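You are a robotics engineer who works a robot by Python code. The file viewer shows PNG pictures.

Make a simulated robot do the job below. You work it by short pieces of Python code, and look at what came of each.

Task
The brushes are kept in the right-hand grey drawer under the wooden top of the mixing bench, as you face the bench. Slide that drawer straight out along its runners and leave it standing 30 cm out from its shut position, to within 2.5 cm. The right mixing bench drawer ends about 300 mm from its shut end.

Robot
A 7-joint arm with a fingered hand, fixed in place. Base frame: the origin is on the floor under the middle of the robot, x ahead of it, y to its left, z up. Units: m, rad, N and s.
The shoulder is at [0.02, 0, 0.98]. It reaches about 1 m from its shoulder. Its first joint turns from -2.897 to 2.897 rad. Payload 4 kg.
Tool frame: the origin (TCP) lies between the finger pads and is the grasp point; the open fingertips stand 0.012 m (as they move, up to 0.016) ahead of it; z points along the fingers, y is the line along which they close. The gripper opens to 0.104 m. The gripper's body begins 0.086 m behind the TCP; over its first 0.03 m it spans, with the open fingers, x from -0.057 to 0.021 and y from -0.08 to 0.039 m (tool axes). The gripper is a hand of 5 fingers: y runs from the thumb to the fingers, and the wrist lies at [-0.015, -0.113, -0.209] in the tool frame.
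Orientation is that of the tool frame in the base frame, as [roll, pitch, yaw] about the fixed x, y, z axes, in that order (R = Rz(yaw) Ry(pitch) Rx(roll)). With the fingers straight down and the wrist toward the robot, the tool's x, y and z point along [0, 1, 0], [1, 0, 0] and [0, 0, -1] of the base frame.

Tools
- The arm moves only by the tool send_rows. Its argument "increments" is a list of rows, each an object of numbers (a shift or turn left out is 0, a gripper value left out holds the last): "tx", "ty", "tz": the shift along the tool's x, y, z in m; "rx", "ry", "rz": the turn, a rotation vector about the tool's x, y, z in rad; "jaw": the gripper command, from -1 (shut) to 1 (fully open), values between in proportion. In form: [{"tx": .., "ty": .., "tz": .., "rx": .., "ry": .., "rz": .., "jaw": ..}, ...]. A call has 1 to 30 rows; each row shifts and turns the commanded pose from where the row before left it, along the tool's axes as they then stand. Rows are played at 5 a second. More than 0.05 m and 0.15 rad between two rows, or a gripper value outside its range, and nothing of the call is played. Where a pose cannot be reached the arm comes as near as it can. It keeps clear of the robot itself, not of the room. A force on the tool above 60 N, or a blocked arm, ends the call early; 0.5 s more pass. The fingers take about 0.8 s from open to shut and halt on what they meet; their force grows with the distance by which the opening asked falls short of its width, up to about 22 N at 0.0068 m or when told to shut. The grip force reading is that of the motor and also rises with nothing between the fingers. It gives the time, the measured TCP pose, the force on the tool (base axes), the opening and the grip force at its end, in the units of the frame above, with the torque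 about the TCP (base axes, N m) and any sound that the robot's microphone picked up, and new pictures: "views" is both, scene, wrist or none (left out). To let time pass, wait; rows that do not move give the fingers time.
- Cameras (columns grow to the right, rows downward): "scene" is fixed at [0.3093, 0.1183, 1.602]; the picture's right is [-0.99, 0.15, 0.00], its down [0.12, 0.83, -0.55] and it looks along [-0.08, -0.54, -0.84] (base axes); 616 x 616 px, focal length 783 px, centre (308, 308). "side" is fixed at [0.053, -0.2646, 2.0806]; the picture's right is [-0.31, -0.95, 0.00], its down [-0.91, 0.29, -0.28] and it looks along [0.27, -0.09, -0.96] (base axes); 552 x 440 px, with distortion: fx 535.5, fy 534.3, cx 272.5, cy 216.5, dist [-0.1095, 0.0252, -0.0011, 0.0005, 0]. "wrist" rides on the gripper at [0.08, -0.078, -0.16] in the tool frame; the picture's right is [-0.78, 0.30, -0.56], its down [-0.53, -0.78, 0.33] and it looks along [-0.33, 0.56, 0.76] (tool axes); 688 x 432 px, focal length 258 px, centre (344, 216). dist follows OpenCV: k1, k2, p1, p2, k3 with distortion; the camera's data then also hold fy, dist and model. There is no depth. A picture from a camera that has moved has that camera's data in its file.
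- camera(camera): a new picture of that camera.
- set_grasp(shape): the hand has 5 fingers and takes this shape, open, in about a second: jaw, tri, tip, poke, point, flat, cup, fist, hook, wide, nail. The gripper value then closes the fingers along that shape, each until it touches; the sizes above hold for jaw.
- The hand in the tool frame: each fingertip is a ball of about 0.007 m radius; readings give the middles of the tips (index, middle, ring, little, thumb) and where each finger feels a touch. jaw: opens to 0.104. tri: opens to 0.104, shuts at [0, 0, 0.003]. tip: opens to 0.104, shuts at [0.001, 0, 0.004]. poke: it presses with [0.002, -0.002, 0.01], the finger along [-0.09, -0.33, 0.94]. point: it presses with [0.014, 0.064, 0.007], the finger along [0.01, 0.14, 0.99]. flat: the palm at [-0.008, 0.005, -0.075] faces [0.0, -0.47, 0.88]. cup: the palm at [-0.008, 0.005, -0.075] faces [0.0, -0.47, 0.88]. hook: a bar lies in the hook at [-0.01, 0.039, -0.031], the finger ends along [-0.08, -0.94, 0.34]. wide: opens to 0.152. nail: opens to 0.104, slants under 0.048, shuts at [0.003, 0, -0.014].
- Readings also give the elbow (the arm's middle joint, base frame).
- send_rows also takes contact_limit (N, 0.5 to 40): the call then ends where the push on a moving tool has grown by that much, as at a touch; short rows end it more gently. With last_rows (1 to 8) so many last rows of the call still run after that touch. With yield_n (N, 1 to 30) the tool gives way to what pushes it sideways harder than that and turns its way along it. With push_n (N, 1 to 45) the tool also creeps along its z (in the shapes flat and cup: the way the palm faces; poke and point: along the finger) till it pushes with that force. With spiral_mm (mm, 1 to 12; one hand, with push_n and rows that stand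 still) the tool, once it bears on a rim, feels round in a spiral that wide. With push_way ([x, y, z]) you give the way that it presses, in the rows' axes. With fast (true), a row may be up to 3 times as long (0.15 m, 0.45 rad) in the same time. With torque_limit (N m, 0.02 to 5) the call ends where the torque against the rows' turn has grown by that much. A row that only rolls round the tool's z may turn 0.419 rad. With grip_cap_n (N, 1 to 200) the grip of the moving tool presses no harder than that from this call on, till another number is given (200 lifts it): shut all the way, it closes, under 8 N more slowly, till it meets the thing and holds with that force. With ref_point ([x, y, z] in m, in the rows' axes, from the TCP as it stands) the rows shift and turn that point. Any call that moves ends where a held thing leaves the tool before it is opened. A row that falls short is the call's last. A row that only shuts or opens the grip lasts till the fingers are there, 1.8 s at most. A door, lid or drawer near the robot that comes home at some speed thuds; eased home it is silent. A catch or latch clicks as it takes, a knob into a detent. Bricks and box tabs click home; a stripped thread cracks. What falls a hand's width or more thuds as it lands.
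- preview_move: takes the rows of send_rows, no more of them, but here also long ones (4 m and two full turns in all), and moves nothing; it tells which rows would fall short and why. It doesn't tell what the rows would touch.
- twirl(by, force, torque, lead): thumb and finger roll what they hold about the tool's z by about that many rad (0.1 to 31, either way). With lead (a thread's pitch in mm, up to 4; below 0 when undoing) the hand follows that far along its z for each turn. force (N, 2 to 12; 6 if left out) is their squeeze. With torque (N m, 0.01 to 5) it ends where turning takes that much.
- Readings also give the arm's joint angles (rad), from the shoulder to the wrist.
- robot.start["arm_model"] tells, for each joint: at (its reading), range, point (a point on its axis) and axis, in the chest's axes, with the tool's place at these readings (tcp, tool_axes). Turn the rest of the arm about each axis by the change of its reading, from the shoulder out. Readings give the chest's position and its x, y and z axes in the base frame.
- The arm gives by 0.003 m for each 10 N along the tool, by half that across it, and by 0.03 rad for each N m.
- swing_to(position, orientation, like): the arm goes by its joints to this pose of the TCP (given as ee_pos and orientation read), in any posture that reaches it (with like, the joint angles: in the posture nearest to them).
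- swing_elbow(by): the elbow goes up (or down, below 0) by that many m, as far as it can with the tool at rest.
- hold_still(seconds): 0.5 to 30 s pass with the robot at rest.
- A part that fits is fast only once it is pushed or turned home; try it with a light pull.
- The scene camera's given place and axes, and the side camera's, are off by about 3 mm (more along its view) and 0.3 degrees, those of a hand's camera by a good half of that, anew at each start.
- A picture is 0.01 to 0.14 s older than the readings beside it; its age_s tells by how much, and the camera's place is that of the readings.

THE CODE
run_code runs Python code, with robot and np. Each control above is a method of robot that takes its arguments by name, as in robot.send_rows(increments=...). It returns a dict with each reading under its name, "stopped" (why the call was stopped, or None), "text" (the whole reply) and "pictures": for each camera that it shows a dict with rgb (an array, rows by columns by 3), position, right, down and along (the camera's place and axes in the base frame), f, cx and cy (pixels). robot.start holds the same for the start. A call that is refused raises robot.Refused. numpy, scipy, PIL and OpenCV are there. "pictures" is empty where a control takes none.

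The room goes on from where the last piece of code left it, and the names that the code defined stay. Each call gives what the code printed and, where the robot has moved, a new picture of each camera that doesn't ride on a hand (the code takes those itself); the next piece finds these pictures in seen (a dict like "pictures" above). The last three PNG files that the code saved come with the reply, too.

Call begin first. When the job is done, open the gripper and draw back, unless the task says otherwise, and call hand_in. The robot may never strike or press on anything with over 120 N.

Request:
begin()

```text
The code runs in /workdir/runs/start0.
time_s: 0.0
ee_pos: [0.2995, -0.4381, 0.9337]
orientation: [-3.14, 0.0, 1.571]
contact_force: [-0.5, -0.2, -0.2]
ft_torque: [-0.01, 0.0, 0.02]
finger_gap: 0.1036
gripper_force: 0.0
shape: jaw
fingertips: [[0.0061, 0.0575, 0.0034], [-0.0113, 0.0589, 0.0042], [-0.0281, 0.0587, 0.0002], [-0.0424, 0.0567, -0.0191], [-0.0005, -0.0592, 0.0019]]
joint angles: [1.236, 0.412, 0.017, 1.67, 0.752, 0.96, -1.634]
elbow: [0.0675, -0.1427, 1.3297]
chest position: [0.0004, 0.0004, 0.9796]
chest axes: [[1.0, 0.0, 0.0], [0.0, 1.0, 0.0], [0.0, 0.0, 1.0]]
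at 0 s; pictures: scene, side
```

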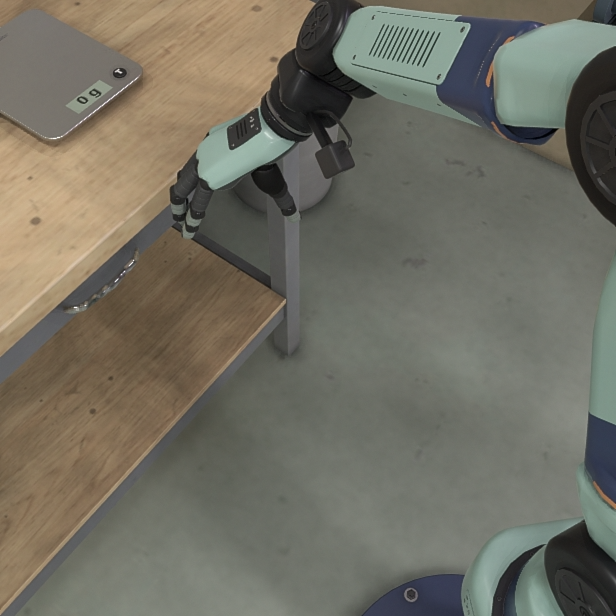

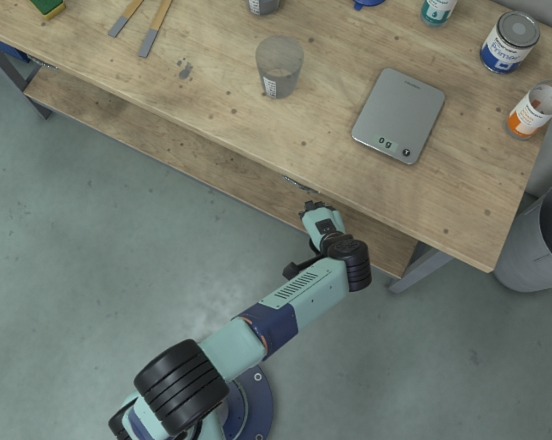

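```python
from PIL import Image
import json
print(robot.start.keys())
for k,v in robot.start.items():
    if k not in('pictures','text'): print(k,v)
for k,p in robot.start['pictures'].items():
    print(k,{a:b for a,b in p.items() if a!='rgb'})
def save(p,name,s=2,crop=None):
    im=Image.fromarray(np.asarray(p['rgb']).astype('uint8'))
    if crop: im=im.crop(crop)
    im=im.resize((int(im.width*s),int(im.height*s)),Image.LANCZOS); im.save(name)
w=robot.camera(camera='wrist')
print(w.keys())
pw=w['pictures']['wrist']
print({a:b for a,b in pw.items() if a!='rgb'})
save(pw,'w.png',2)
save(robot.start['pictures']['scene'],'sc.png',2)
save(robot.start['pictures']['side'],'si.png',2.5)
```

```text
dict_keys(['stopped', 'text', 'time_s', 'ee_pos', 'orientation', 'contact_force', 'ft_torque', 'finger_gap', 'gripper_force', 'shape', 'fingertips', 'joint angles', 'elbow', 'chest position', 'chest axes', 'pictures', 'arm_model'])
stopped None
time_s 0.0
ee_pos [0.2995, -0.4381, 0.9337]
orientation [-3.14, 0.0, 1.571]
contact_force [-0.5, -0.2, -0.2]
ft_torque [-0.01, 0.0, 0.02]
finger_gap 0.1036
gripper_force 0.0
shape jaw
fingertips [[0.0061, 0.0575, 0.0034], [-0.0113, 0.0589, 0.0042], [-0.0281, 0.0587, 0.0002], [-0.0424, 0.0567, -0.0191], [-0.0005, -0.0592, 0.0019]]
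joint angles [1.236, 0.412, 0.017, 1.67, 0.752, 0.96, -1.634]
elbow [0.0675, -0.1427, 1.3297]
chest position [0.0004, 0.0004, 0.9796]
chest axes [[1.0, 0.0, 0.0], [0.0, 1.0, 0.0], [0.0, 0.0, 1.0]]
arm_model {'at': [1.23482, 0.41155, 0.01745, 1.6708, 0.75171, 0.95976, -1.63433], 'range': [[-2.86234, 2.86234], [-1.46608, 2.05949], [-2.56563, 2.56563], [0.03491, 2.6529], [-2.86234, 2.86234], [-2.00713, 2.00713], [-3.00197, 3.00197]], 'point': [[0.02, 0.0, -0.19], [0.02, 0.0, 0.0], [0.035, -0.0431, 0.1045], [0.0701, -0.1435, 0.3483], [0.107, -0.2429, 0.2888], [0.1855, -0.4541, 0.1623], [0.2277, -0.4541, 0.1064]], 'axis': [[0.0, 0.0, -1.0], [0.9441, 0.3296, 0.0], [0.1319, -0.3777, 0.9165], [0.9387, 0.3446, 0.007], [0.3037, -0.8174, -0.4895], [0.797, -0.0635, 0.6006], [0.6018, 0.0, -0.7986]], 'slides': [False, False, False, False, False, False, False], 'tcp': [0.299, -0.4392, -0.0469], 'tool_axes': [[0.0, 1.0, -0.0001], [1.0, 0.0, 0.0], [0.0, -0.0001, -1.0]]}
scene {'position': array([0.3093, 0.1183, 1.602 ]), 'right': array([-0.9892,  0.1467,  0.    ]), 'down': array([ 0.1228,  0.8276, -0.5477]), 'along': array([-0.0804, -0.5417, -0.8367]), 'f': 783.4, 'cx': 308.0, 'cy': 308.0, 'age_s': 0.068}
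wrist {'position': array([ 0.2194, -0.3587,  1.0927]), 'right': array([ 0.295 , -0.7762,  0.5571]), 'down': array([-0.7774, -0.534 , -0.3323]), 'along': array([ 0.5555, -0.3351, -0.761 ]), 'f': 257.8, 'cx': 344.0, 'cy': 216.0, 'age_s': 0.051}
side {'position': array([ 0.053 , -0.2646,  2.0806]), 'right': array([-0.3068, -0.9518,  0.    ]), 'down': array([-0.9139,  0.2946, -0.2792]), 'along': array([ 0.2657, -0.0857, -0.9602]), 'f': 535.5, 'cx': 272.5, 'cy': 216.5, 'fy': 534.3, 'dist': array([-0.1095,  0.0252, -0.0011,  0.0005,  0.    ]), 'model': 'radial', 'age_s': 0.038}
dict_keys(['stopped', 'text', 'taken', 'pictures'])
{'position': array([ 0.2194, -0.3587,  1.0927]), 'right': array([ 0.295 , -0.7762,  0.5571]), 'down': array([-0.7774, -0.534 , -0.3323]), 'along': array([ 0.5555, -0.3351, -0.761 ]), 'f': 257.8, 'cx': 344.0, 'cy': 216.0, 'age_s': 0.051}
at 0 s; pictures: w.png, sc.png, si.png
```

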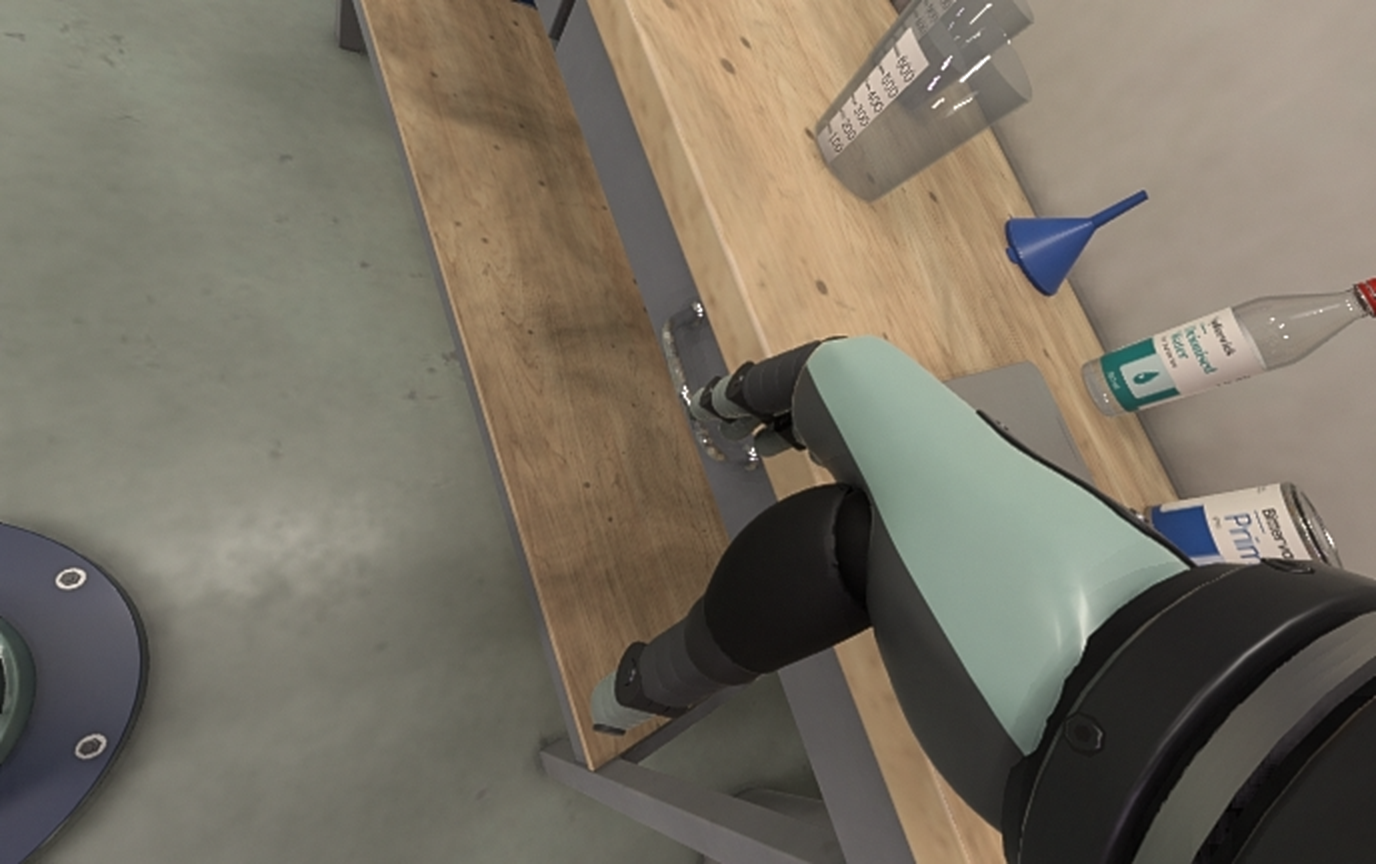

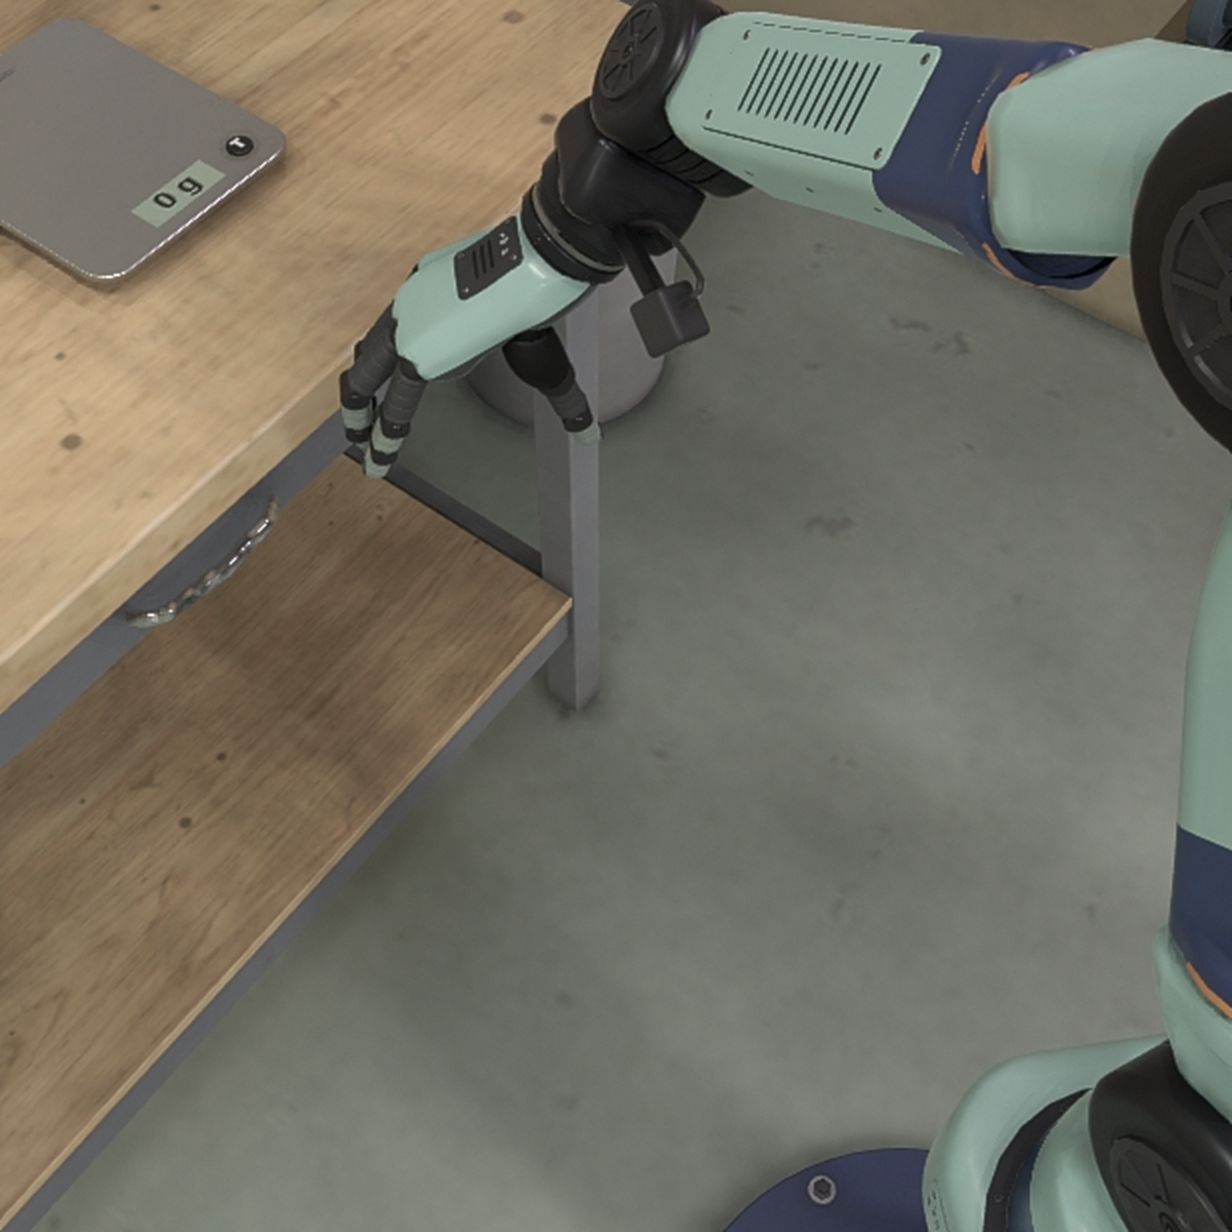

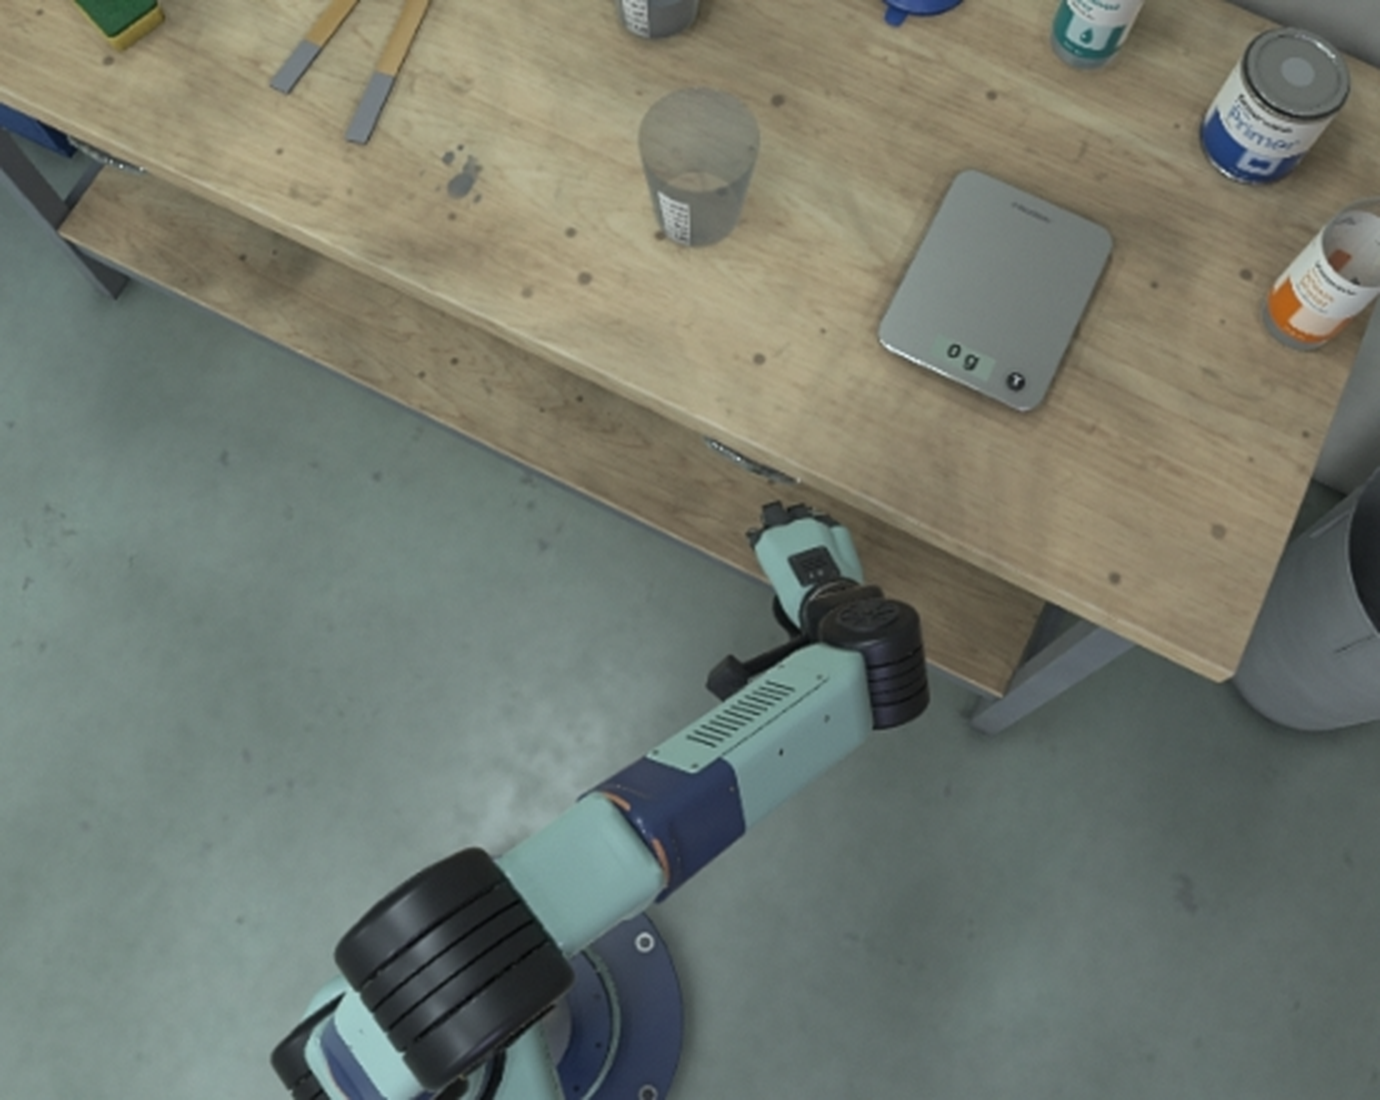

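```python
import cv2
from scipy.spatial.transform import Rotation as Rot
S0=robot.start['pictures']
def ray(p,u,v):
    if 'dist' in p and p.get('dist') is not None:
        K=np.array([[p['f'],0,p['cx']],[0,p.get('fy',p['f']),p['cy']],[0,0,1.]])
        x,y=cv2.undistortPoints(np.array([[[u,v]]],float),K,np.array(p['dist'],float))[0,0]
    else:
        x=(u-p['cx'])/p['f']; y=(v-p['cy'])/p['f']
    d=x*np.array(p['right'])+y*np.array(p['down'])+np.array(p['along'])
    return np.array(p['position'],float),d/np.linalg.norm(d)
def proj(p,X):
    d=np.array(X,float)-p['position']
    c=np.array([d@p['right'],d@p['down'],d@p['along']])
    if 'dist' in p and p.get('dist') is not None:
        K=np.array([[p['f'],0,p['cx']],[0,p.get('fy',p['f']),p['cy']],[0,0,1.]])
        return cv2.projectPoints(c[None],np.zeros(3),np.zeros(3),K,np.array(p['dist'],float))[0][0,0]
    return np.array([p['cx']+p['f']*c[0]/c[2],p['cy']+p['f']*c[1]/c[2]])
def tri(obs):
    A=np.zeros((3,3));b=np.zeros(3);rs=[]
    for p,u,v in obs:
        o,d=ray(p,u,v);M=np.eye(3)-np.outer(d,d);A+=M;b+=M@o;rs.append((o,M))
    X=np.linalg.solve(A,b)
    return X,[float(np.linalg.norm(M@(X-o))) for o,M in rs]
def onz(p,u,v,z):
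    o,d=ray(p,u,v);return o+d*(z-o[2])/d[2]
sc,si=S0['scene'],S0['side']
print('T button',tri([(sc,238/2,146/2),(si,1016/2.5,382/2.5)]))
print('knot',tri([(sc,71/2,442/2),(si,759/2.5,359/2.5),(pw,822/2,287/2)]))
print('knot2',tri([(sc,547/2,119/2),(si,1115/2.5,578/2.5)]))
print('knot3',tri([(sc,513/2,17/2),(si,1218/2.5,531/2.5)]))
print('handle L',tri([(sc,128/2,620/2),(si,706/2.5,440/2.5),(pw,700/2,305/2)]))
print('handle R',tri([(sc,274/2,500/2),(si,800/2.5,481/2.5),(pw,755/2,466/2)]))
save(sc,'a.png',8,(40,220,180,340))
save(si,'b.png',10,(260,150,350,220))
save(pw,'c.png',8,(300,130,420,260))
```

```text
T button (array([ 0.42961992, -0.71769598,  0.91949321]), [0.0029604849510043154, 0.0029604849510043384])
knot (array([ 0.53222561, -0.49886572,  0.90098722]), [0.0028936276193582268, 0.0029742362899451372, 0.0018226028772249476])
knot2 (array([ 0.2263041 , -0.74148358,  0.89753565]), [0.0027513415612577742, 0.0027513415612577187])
knot3 (array([ 0.23730263, -0.85282829,  0.89883937]), [0.0023885762166737418, 0.0023885762166739])
handle L (array([ 0.51120009, -0.43569751,  0.82279956]), [0.013706037205118352, 0.01624687187109548, 0.01369038049271942])
handle R (array([ 0.42788268, -0.51850459,  0.81865506]), [0.011539763736280484, 0.009533591857757356, 0.019185596061940684])
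at 0 s; pictures: a.png, b.png, c.png
```

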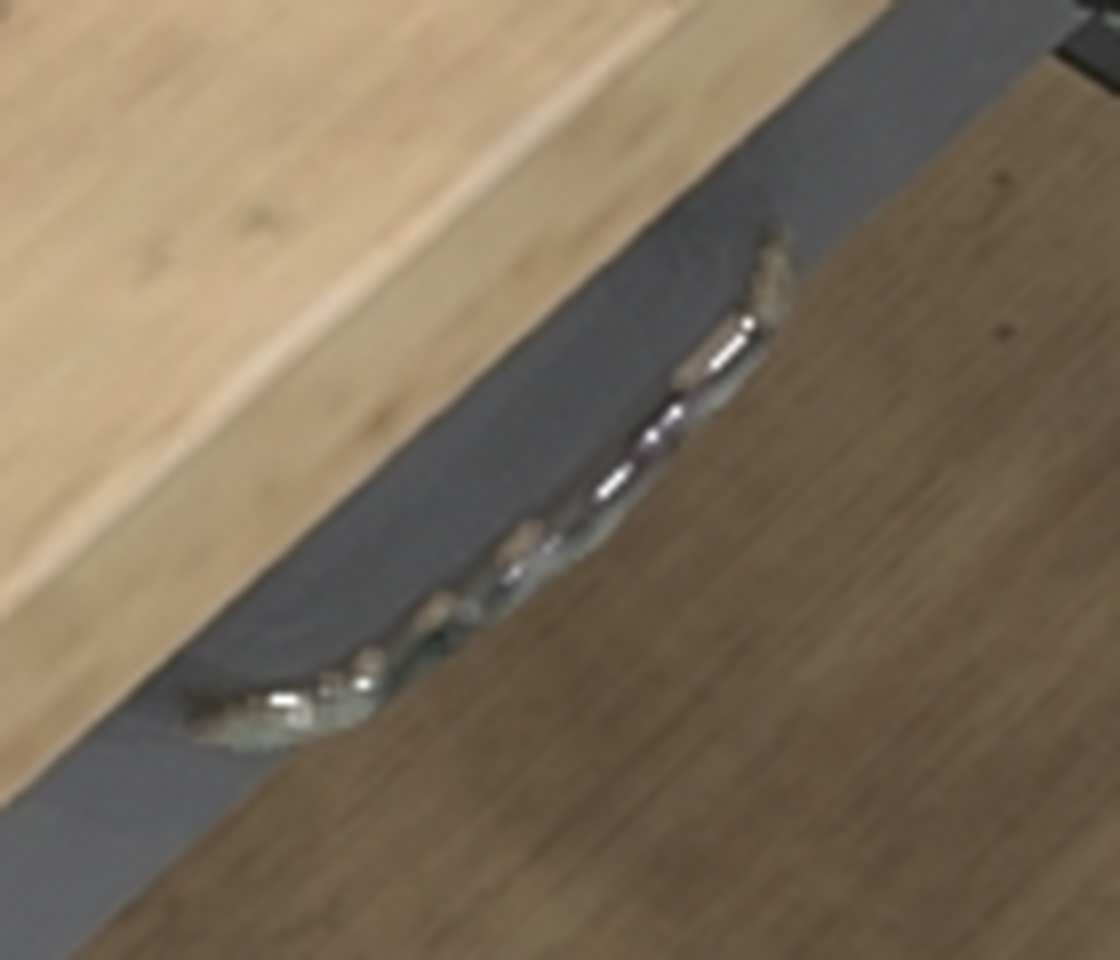

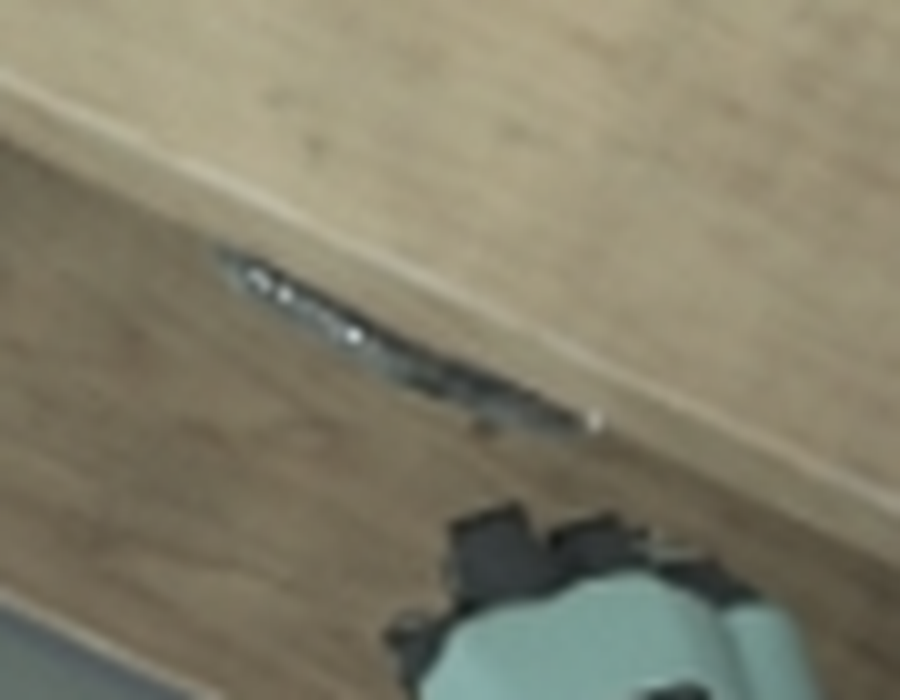

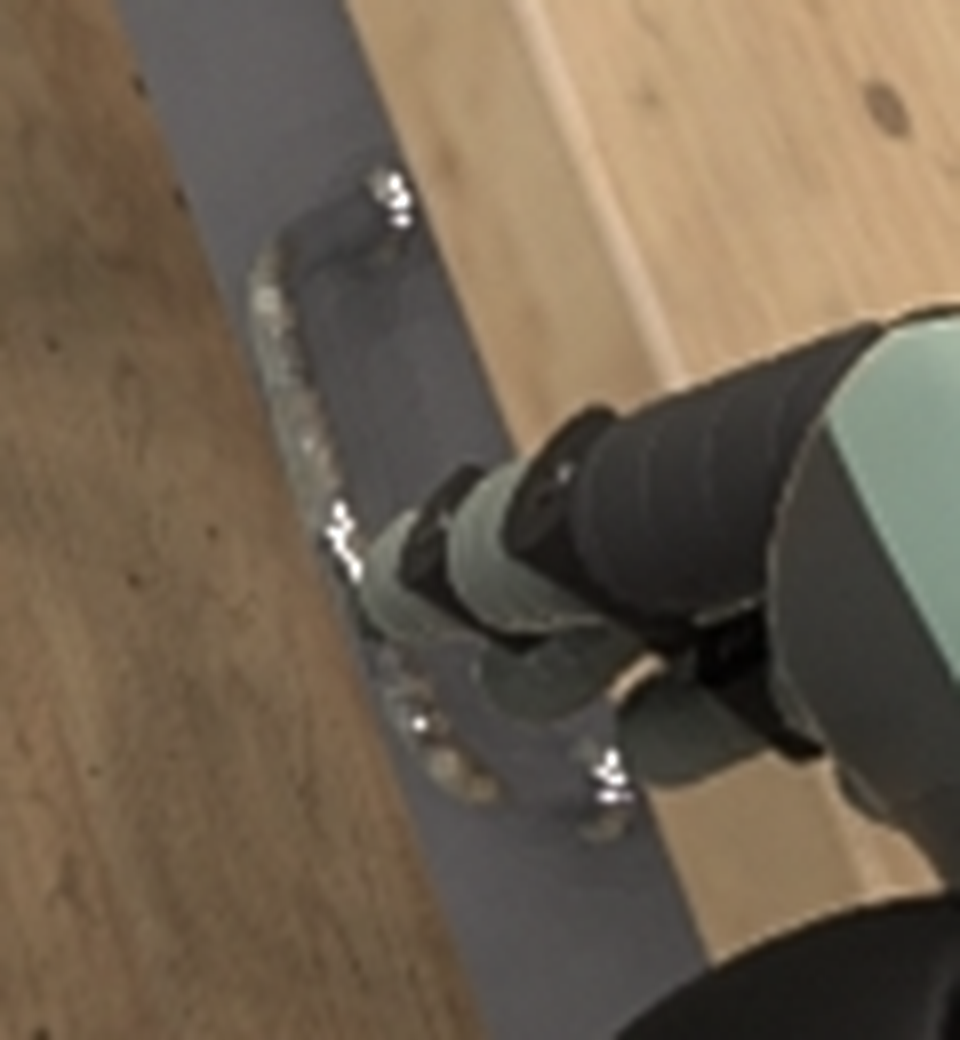

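```python
E=[onz(si,u/2.5,v/2.5,0.9) for u,v in [(0,88),(1228,676)]]
E+= [onz(si,260+0/10,150+75/10,0.9),onz(si,260+900/10,150+505/10,0.9)]
E2=[onz(sc,40+0/8,220+605/8,0.9),onz(sc,40+680/8,220+0/8,0.9),onz(sc,0,660/2,0.9)]
E3=[onz(pw,300+520/8,130,0.9),onz(pw,300+670/8,130+380/8,0.9),onz(pw,630/2,0,0.9),onz(pw,985/2,863/2,0.9)]
for e in (E,E2,E3):
    e=np.array(e);print(e)
    c=e.mean(0);d=np.linalg.svd(e-c)[2][0];print(c,d,np.degrees(np.arctan2(d[1],d[0])))
print('L',tri([(sc,40+190/8,220+715/8),(pw,300+395/8,130+205/8)]))
print('R',tri([(sc,40+775/8,220+225/8),(pw,300+610/8,130+790/8)]))
for z in (0.79,0.8,0.81,0.82):
    print(z,onz(sc,40+540/8,220+555/8,z),onz(si,260+400/10,150+360/10,z),onz(pw,300+340/8,130+540/8,z))
```

```text
[[ 1.08202631  0.16707508  0.9       ]
 [ 0.10530425 -0.8036299   0.9       ]
 [ 0.52798414 -0.38657502  0.9       ]
 [ 0.36136355 -0.55307239  0.9       ]]
[ 0.51916956 -0.39405056  0.9       ] [-0.70887459 -0.70533454 -0.        ] -135.14342243758475
[[ 0.52638515 -0.39457019  0.9       ]
 [ 0.43325863 -0.48748661  0.9       ]
 [ 0.56631345 -0.35635773  0.9       ]]
[ 0.50865241 -0.41280485  0.9       ] [-7.11456922e-01 -7.02729712e-01 -6.39644811e-16] -135.35357849610676
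[[ 0.48669178 -0.42886028  0.9       ]
 [ 0.4403231  -0.47424258  0.9       ]
 [ 0.63419409 -0.28814676  0.9       ]
 [ 0.23968937 -0.68849474  0.9       ]]
[ 0.45022458 -0.46993609  0.9       ] [-0.70069886 -0.71345715 -0.        ] -134.48310070581567
L (array([ 0.53021797, -0.4482477 ,  0.80506697]), [0.007848579473422844, 0.007848579473422747])
R (array([ 0.43909659, -0.53453798,  0.80324701]), [0.010089792786866577, 0.010089792786866475])
0.79 [ 0.47674377 -0.47212969  0.79      ] [ 0.46594236 -0.47156151  0.79      ] [ 0.46861421 -0.47818767  0.79      ]
0.8 [ 0.47468165 -0.46485839  0.8       ] [ 0.46274275 -0.46995791  0.8       ] [ 0.46038116 -0.47424027  0.8       ]
0.81 [ 0.47261954 -0.45758708  0.81      ] [ 0.45954313 -0.4683543   0.81      ] [ 0.45214812 -0.47029287  0.81      ]
0.82 [ 0.47055742 -0.45031578  0.82      ] [ 0.45634352 -0.46675069  0.82      ] [ 0.44391508 -0.46634548  0.82      ]
at 0 s; pictures: none, as the robot has not moved
```

```python
am=robot.start['arm_model']; CH=np.array(robot.start['chest position'])
Q0=np.array(am['at']);PT=np.array(am['point']);AX=np.array(am['axis']);AX/=np.linalg.norm(AX,axis=1)[:,None];RG=np.array(am['range'])
T0=np.array(am['tcp']);R0=np.array(am['tool_axes']).T
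def fk(q):
    R=np.eye(3);t=np.zeros(3);pts=[];axs=[]
    for i in range(7):
        pts.append(R@PT[i]+t+CH);axs.append(R@AX[i])
        Ri=Rot.from_rotvec(AX[i]*(q[i]-Q0[i])).as_matrix()
        t=t+R@(PT[i]-Ri@PT[i]);R=R@Ri
    return R@T0+t+CH,R@R0,np.array(pts),np.array(axs)
ang=np.radians(44.85)
L=np.array([np.cos(ang),np.sin(ang),0]);F=np.array([np.sin(ang),-np.cos(ang),0]);U=np.array([0,0,1.])
B=np.array([F,L,U])  # bench coords = B@p
def ori(tilt,yaw,roll=0):
    R=np.column_stack([L,U,F])
    return Rot.from_rotvec(U*np.radians(yaw)).as_matrix()@Rot.from_rotvec(L*np.radians(tilt)).as_matrix()@R@Rot.from_rotvec([0,0,np.radians(roll)]).as_matrix()
print(ori(30,0)[:,2])
def pose(r): return np.array(r['ee_pos']),Rot.from_euler('xyz',r['orientation']).as_matrix()
def row(p0,R0_,p1,R1):
    t=R0_.T@(p1-p0);r=Rot.from_matrix(R0_.T@R1).as_rotvec()
    return dict(tx=float(t[0]),ty=float(t[1]),tz=float(t[2]),rx=float(r[0]),ry=float(r[1]),rz=float(r[2]))
cur=robot.start
pc,Rc=pose(cur)
print(B@pc)
H=B.T@np.array([0.667,-0.003,0.80])
for tilt,yaw in [(20,0),(20,30),(20,-30),(30,30),(30,45),(30,-45),(10,40),(10,-40)]:
    R=ori(tilt,yaw)
    p1=H-F*0.1
    rows=[row(pc,Rc,p1,R),row(p1,R,H,R)]+[row(H,R,H-F*0.05,R)]*7
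    r=robot.preview_move(increments=rows)
    print(tilt,yaw,r['text'])
```

```text
[ 0.61076715 -0.61397352 -0.5       ]
[ 0.52181675 -0.09663922  0.9337    ]
20 0 would fall short: row 7, 8, 9 (row 7: the arm would meet the robot's body; short by 0.012 m and 0.0 rad; no clear posture reaches the last pose from here; it does with the tool turned by [0.349, 0.175, 0.349] rad about the base axes)
fingertips at the last pose, as now bent (base frame): [[0.241, -0.24, 0.853], [0.23, -0.253, 0.853], [0.215, -0.262, 0.855], [0.192, -0.259, 0.859], [0.208, -0.215, 0.743]]
20 30 would fall short: row 6, 7, 8, 9 (row 6: joint 6, 7 at its end (1 is at the shoulder); short by 0.05 m and 0.0 rad; another posture of the arm reaches the last pose)
fingertips at the last pose, as now bent (base frame): [[0.245, -0.228, 0.853], [0.241, -0.245, 0.853], [0.233, -0.26, 0.855], [0.211, -0.27, 0.859], [0.204, -0.223, 0.743]]
20 -30 would fall short: row 9 (row 9: the arm would meet the robot's body; short by 0.007 m and 0.0 rad; no clear posture reaches the last pose from here; it does with the tool turned by [0.244, 0.07, 0.0] rad about the base axes)
fingertips at the last pose, as now bent (base frame): [[0.233, -0.248, 0.853], [0.217, -0.254, 0.853], [0.199, -0.255, 0.855], [0.18, -0.24, 0.859], [0.217, -0.21, 0.743]]
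30 30 would fall short: row 7, 8, 9 (row 7: the arm would meet the robot's body; short by 0.01 m and 0.0 rad; another posture of the arm reaches the last pose)
fingertips at the last pose, as now bent (base frame): [[0.253, -0.23, 0.848], [0.25, -0.247, 0.848], [0.242, -0.263, 0.85], [0.221, -0.272, 0.858], [0.194, -0.221, 0.747]]
30 45 every row is in reach
fingertips at the last pose, as now bent (base frame): [[0.253, -0.222, 0.848], [0.254, -0.239, 0.848], [0.251, -0.256, 0.85], [0.233, -0.271, 0.858], [0.194, -0.227, 0.747]]
30 -45 every row is in reach
fingertips at the last pose, as now bent (base frame): [[0.227, -0.26, 0.848], [0.21, -0.261, 0.848], [0.193, -0.257, 0.85], [0.178, -0.24, 0.858], [0.221, -0.2, 0.747]]
10 40 every row is in reach
fingertips at the last pose, as now bent (base frame): [[0.235, -0.223, 0.856], [0.234, -0.24, 0.856], [0.229, -0.257, 0.857], [0.209, -0.27, 0.858], [0.213, -0.227, 0.74]]
10 -40 every row is in reach
fingertips at the last pose, as now bent (base frame): [[0.229, -0.24, 0.856], [0.212, -0.243, 0.856], [0.194, -0.24, 0.857], [0.178, -0.223, 0.858], [0.221, -0.22, 0.74]]
at 0 s; pictures: scene, side
```

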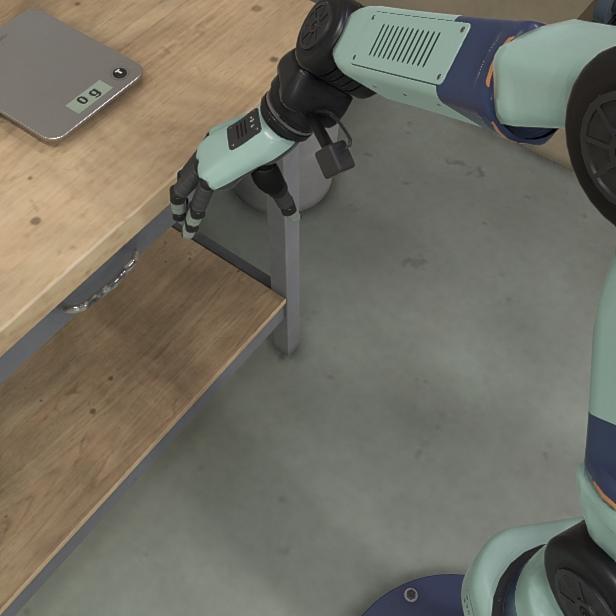

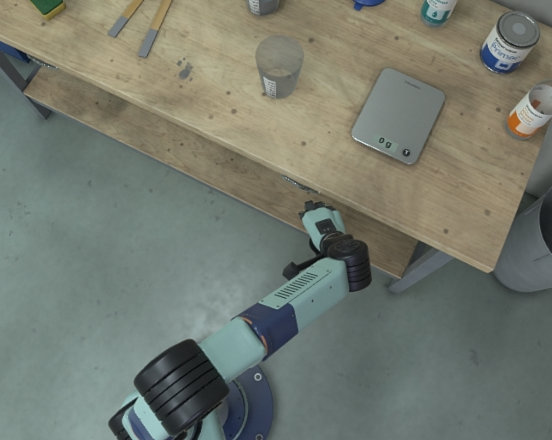

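```python
from scipy.spatial.transform import Slerp
def W(f,l,z): return B.T@np.array([f,l,z])
def mkrows(p0,Ra,p1,Rb,step=0.03,astep=0.1,jaw=None):
    a=np.linalg.norm(Rot.from_matrix(Ra.T@Rb).as_rotvec())
    n=max(1,int(np.ceil(max(np.linalg.norm(p1-p0)/step,a/astep))))
    sl=Slerp([0,1],Rot.from_matrix([Ra,Rb]));rows=[]
    for i in range(n):
        r=row(p0+(p1-p0)*i/n,sl(i/n).as_matrix(),p0+(p1-p0)*(i+1)/n,sl((i+1)/n).as_matrix())
        if jaw is not None: r['jaw']=jaw
        rows.append(r)
    return rows
def show(r):
    p,R=pose(r)
    print('stop',r['stopped'],'| bench',np.round(B@p,4),'F',np.round(B@np.array(r['contact_force']),1),'gap',r['finger_gap'],'grip',r['gripper_force'],'q',r['joint angles'],'elbow',np.round(B@np.array(r['elbow']),3))
def move(p1,R1,step=0.03,astep=0.1,jaw=None,**kw):
    global cur
    p0,Ra=pose(cur)
    rows=mkrows(p0,Ra,p1,R1,step,astep,jaw)
    for i in range(0,len(rows),30):
        cur=robot.send_rows(increments=rows[i:i+30],**kw)
        if cur['stopped']: break
    show(cur);return cur
def wrist(name='w.png',s=2):
    p=robot.camera(camera='wrist')['pictures']['wrist'];save(p,name,s);return p
p1=W(0.51,0.0,0.80);R1=ori(20,0)
print(robot.preview_move(increments=mkrows(*pose(cur),p1,R1))['text'])
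move(p1,R1)
print(cur['text'])
w1=wrist()
```

```text
every row is in reach
fingertips at the last pose, as now bent (base frame): [[0.38, -0.374, 0.853], [0.369, -0.387, 0.854], [0.354, -0.397, 0.855], [0.33, -0.394, 0.859], [0.347, -0.35, 0.743]]
stop None | bench [ 0.5112 -0.0014  0.7993] F [-0.9  0.4  0. ] gap 0.1035 grip 0.0 q [1.937, 1.653, 0.838, 2.211, -0.984, -1.443, -0.988] elbow [ 0.168 -0.332  0.951]
time_s: 6.0
ee_pos: [0.3595, -0.3634, 0.7993]
orientation: [1.917, 0.001, 0.786]
contact_force: [-0.4, 0.9, 0.0]
ft_torque: [0.0, 0.0, -0.02]
finger_gap: 0.1035
gripper_force: 0.0
shape: jaw
fingertips: [[0.0061, 0.0575, 0.0034], [-0.0113, 0.0589, 0.0042], [-0.0281, 0.0587, 0.0002], [-0.0424, 0.0567, -0.0191], [-0.0005, -0.0592, 0.0019]]
joint angles: [1.937, 1.653, 0.838, 2.211, -0.984, -1.443, -0.988]
elbow: [-0.1164, -0.3534, 0.9507]
joints allow a turn about the tool's z of: [1.571, -5.061]
chest position: [0.0004, 0.0004, 0.9796]
chest axes: [[1.0, 0.0, 0.0], [0.0, 1.0, 0.0], [0.0, 0.0, 1.0]]
at 6 s; pictures: scene, side, w.png
```

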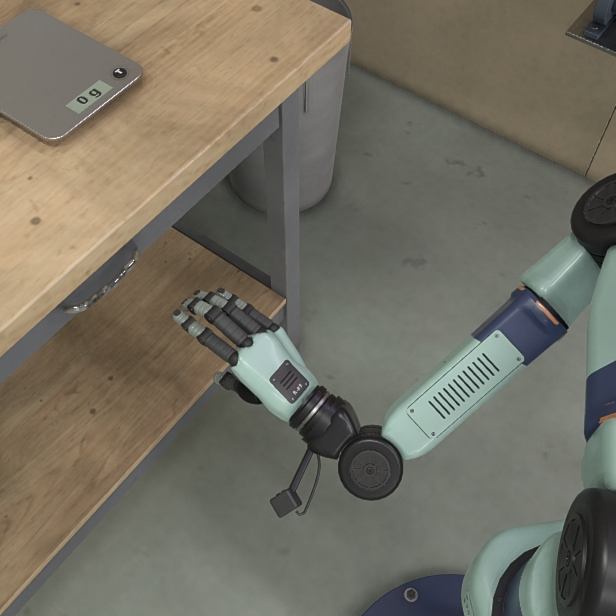

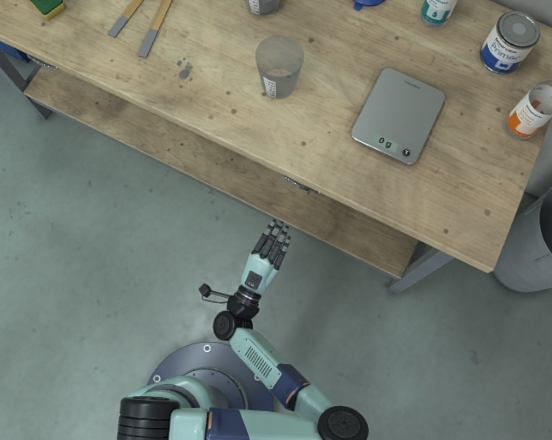

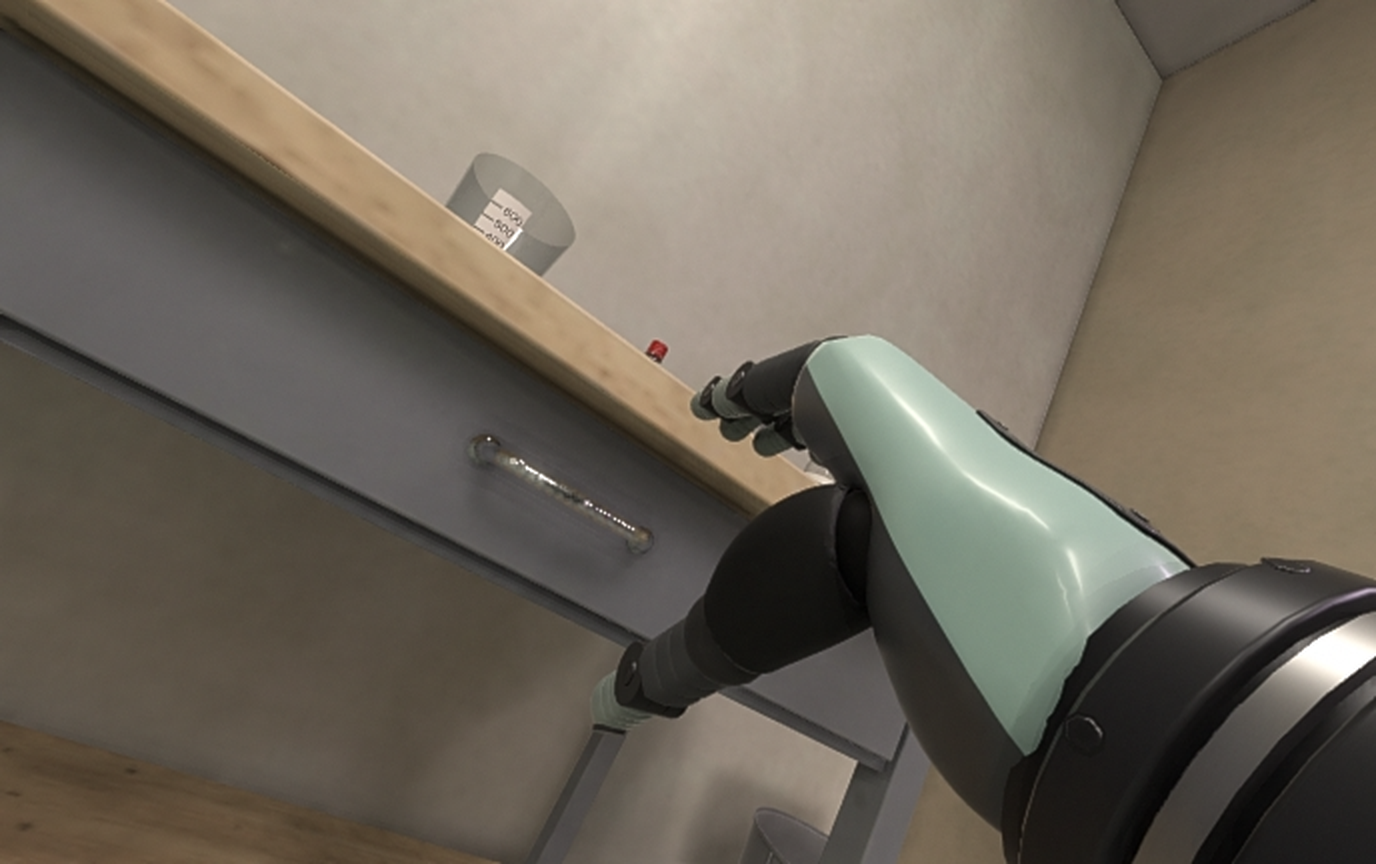

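```python
save(w1,'a.png',10,(220,200,340,290))
sc1=seen['scene'];si1=seen['side']
save(sc1,'b.png',4,(100,60,330,290))
def onf(p,u,v,f):
    o,d=ray(p,u,v);return B@(o+d*(f-o@F)/(d@F))
X,e=tri([(pw,300+385/8,130+215/8),(w1,484/2,449/2)]);print('L foot',B@X,e)
X,e=tri([(pw,300+600/8,130+790/8),(w1,640/2,540/2)]);print('R foot',B@X,e)
for f in (0.69,0.70,0.71):
    print(f,onf(w1,484/2,449/2,f),onf(w1,640/2,540/2,f),'bottom',onf(w1,0,312/2,f),onf(w1,887/2,760/2,f), 'sc',onf(sc,40+190/8,220+715/8,f),onf(sc,40+775/8,220+225/8,f))
print('top under edge',onf(w1,50/2,20/2,0.646),onf(w1,750/2,512/2,0.646),'top edge',onf(w1,160/2,0,0.646),onf(w1,810/2,475/2,0.646))
```

```text
L foot [0.70555684 0.06216156 0.79847648] [0.0006699160359736851, 0.0006699160359736569]
R foot [ 0.70483808 -0.06746892  0.79802975] [0.0005996097498401015, 0.0005996097498400836]
0.69 [0.69       0.06337355 0.79802041] [ 0.69       -0.06108984  0.79753826] bottom [0.69       0.27968722 0.74085503] [ 0.69       -0.36932432  0.73930852] sc [0.69       0.0602629  0.79436816] [ 0.69       -0.06701726  0.78501813]
0.7 [0.7        0.06297158 0.79852155] [ 0.7        -0.06499191  0.79802583] bottom [0.7        0.28536833 0.73974858] [ 0.7        -0.38189442  0.73815859] sc [0.7        0.05590024 0.77983547] [ 0.7        -0.07367024  0.7703172 ]
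0.71 [0.71       0.06256961 0.79902269] [ 0.71       -0.06889398  0.79851341] bottom [0.71       0.29104943 0.73864214] [ 0.71       -0.39446452  0.73700865] sc [0.71       0.05153757 0.76530278] [ 0.71       -0.08032321  0.75561626]
top under edge [0.646      0.3148994  0.86138497] [ 0.646      -0.10640397  0.8496536 ] top edge [0.646      0.29695022 0.89904408] [ 0.646      -0.13843056  0.89845776]
at 6 s; pictures: a.png, b.png
```

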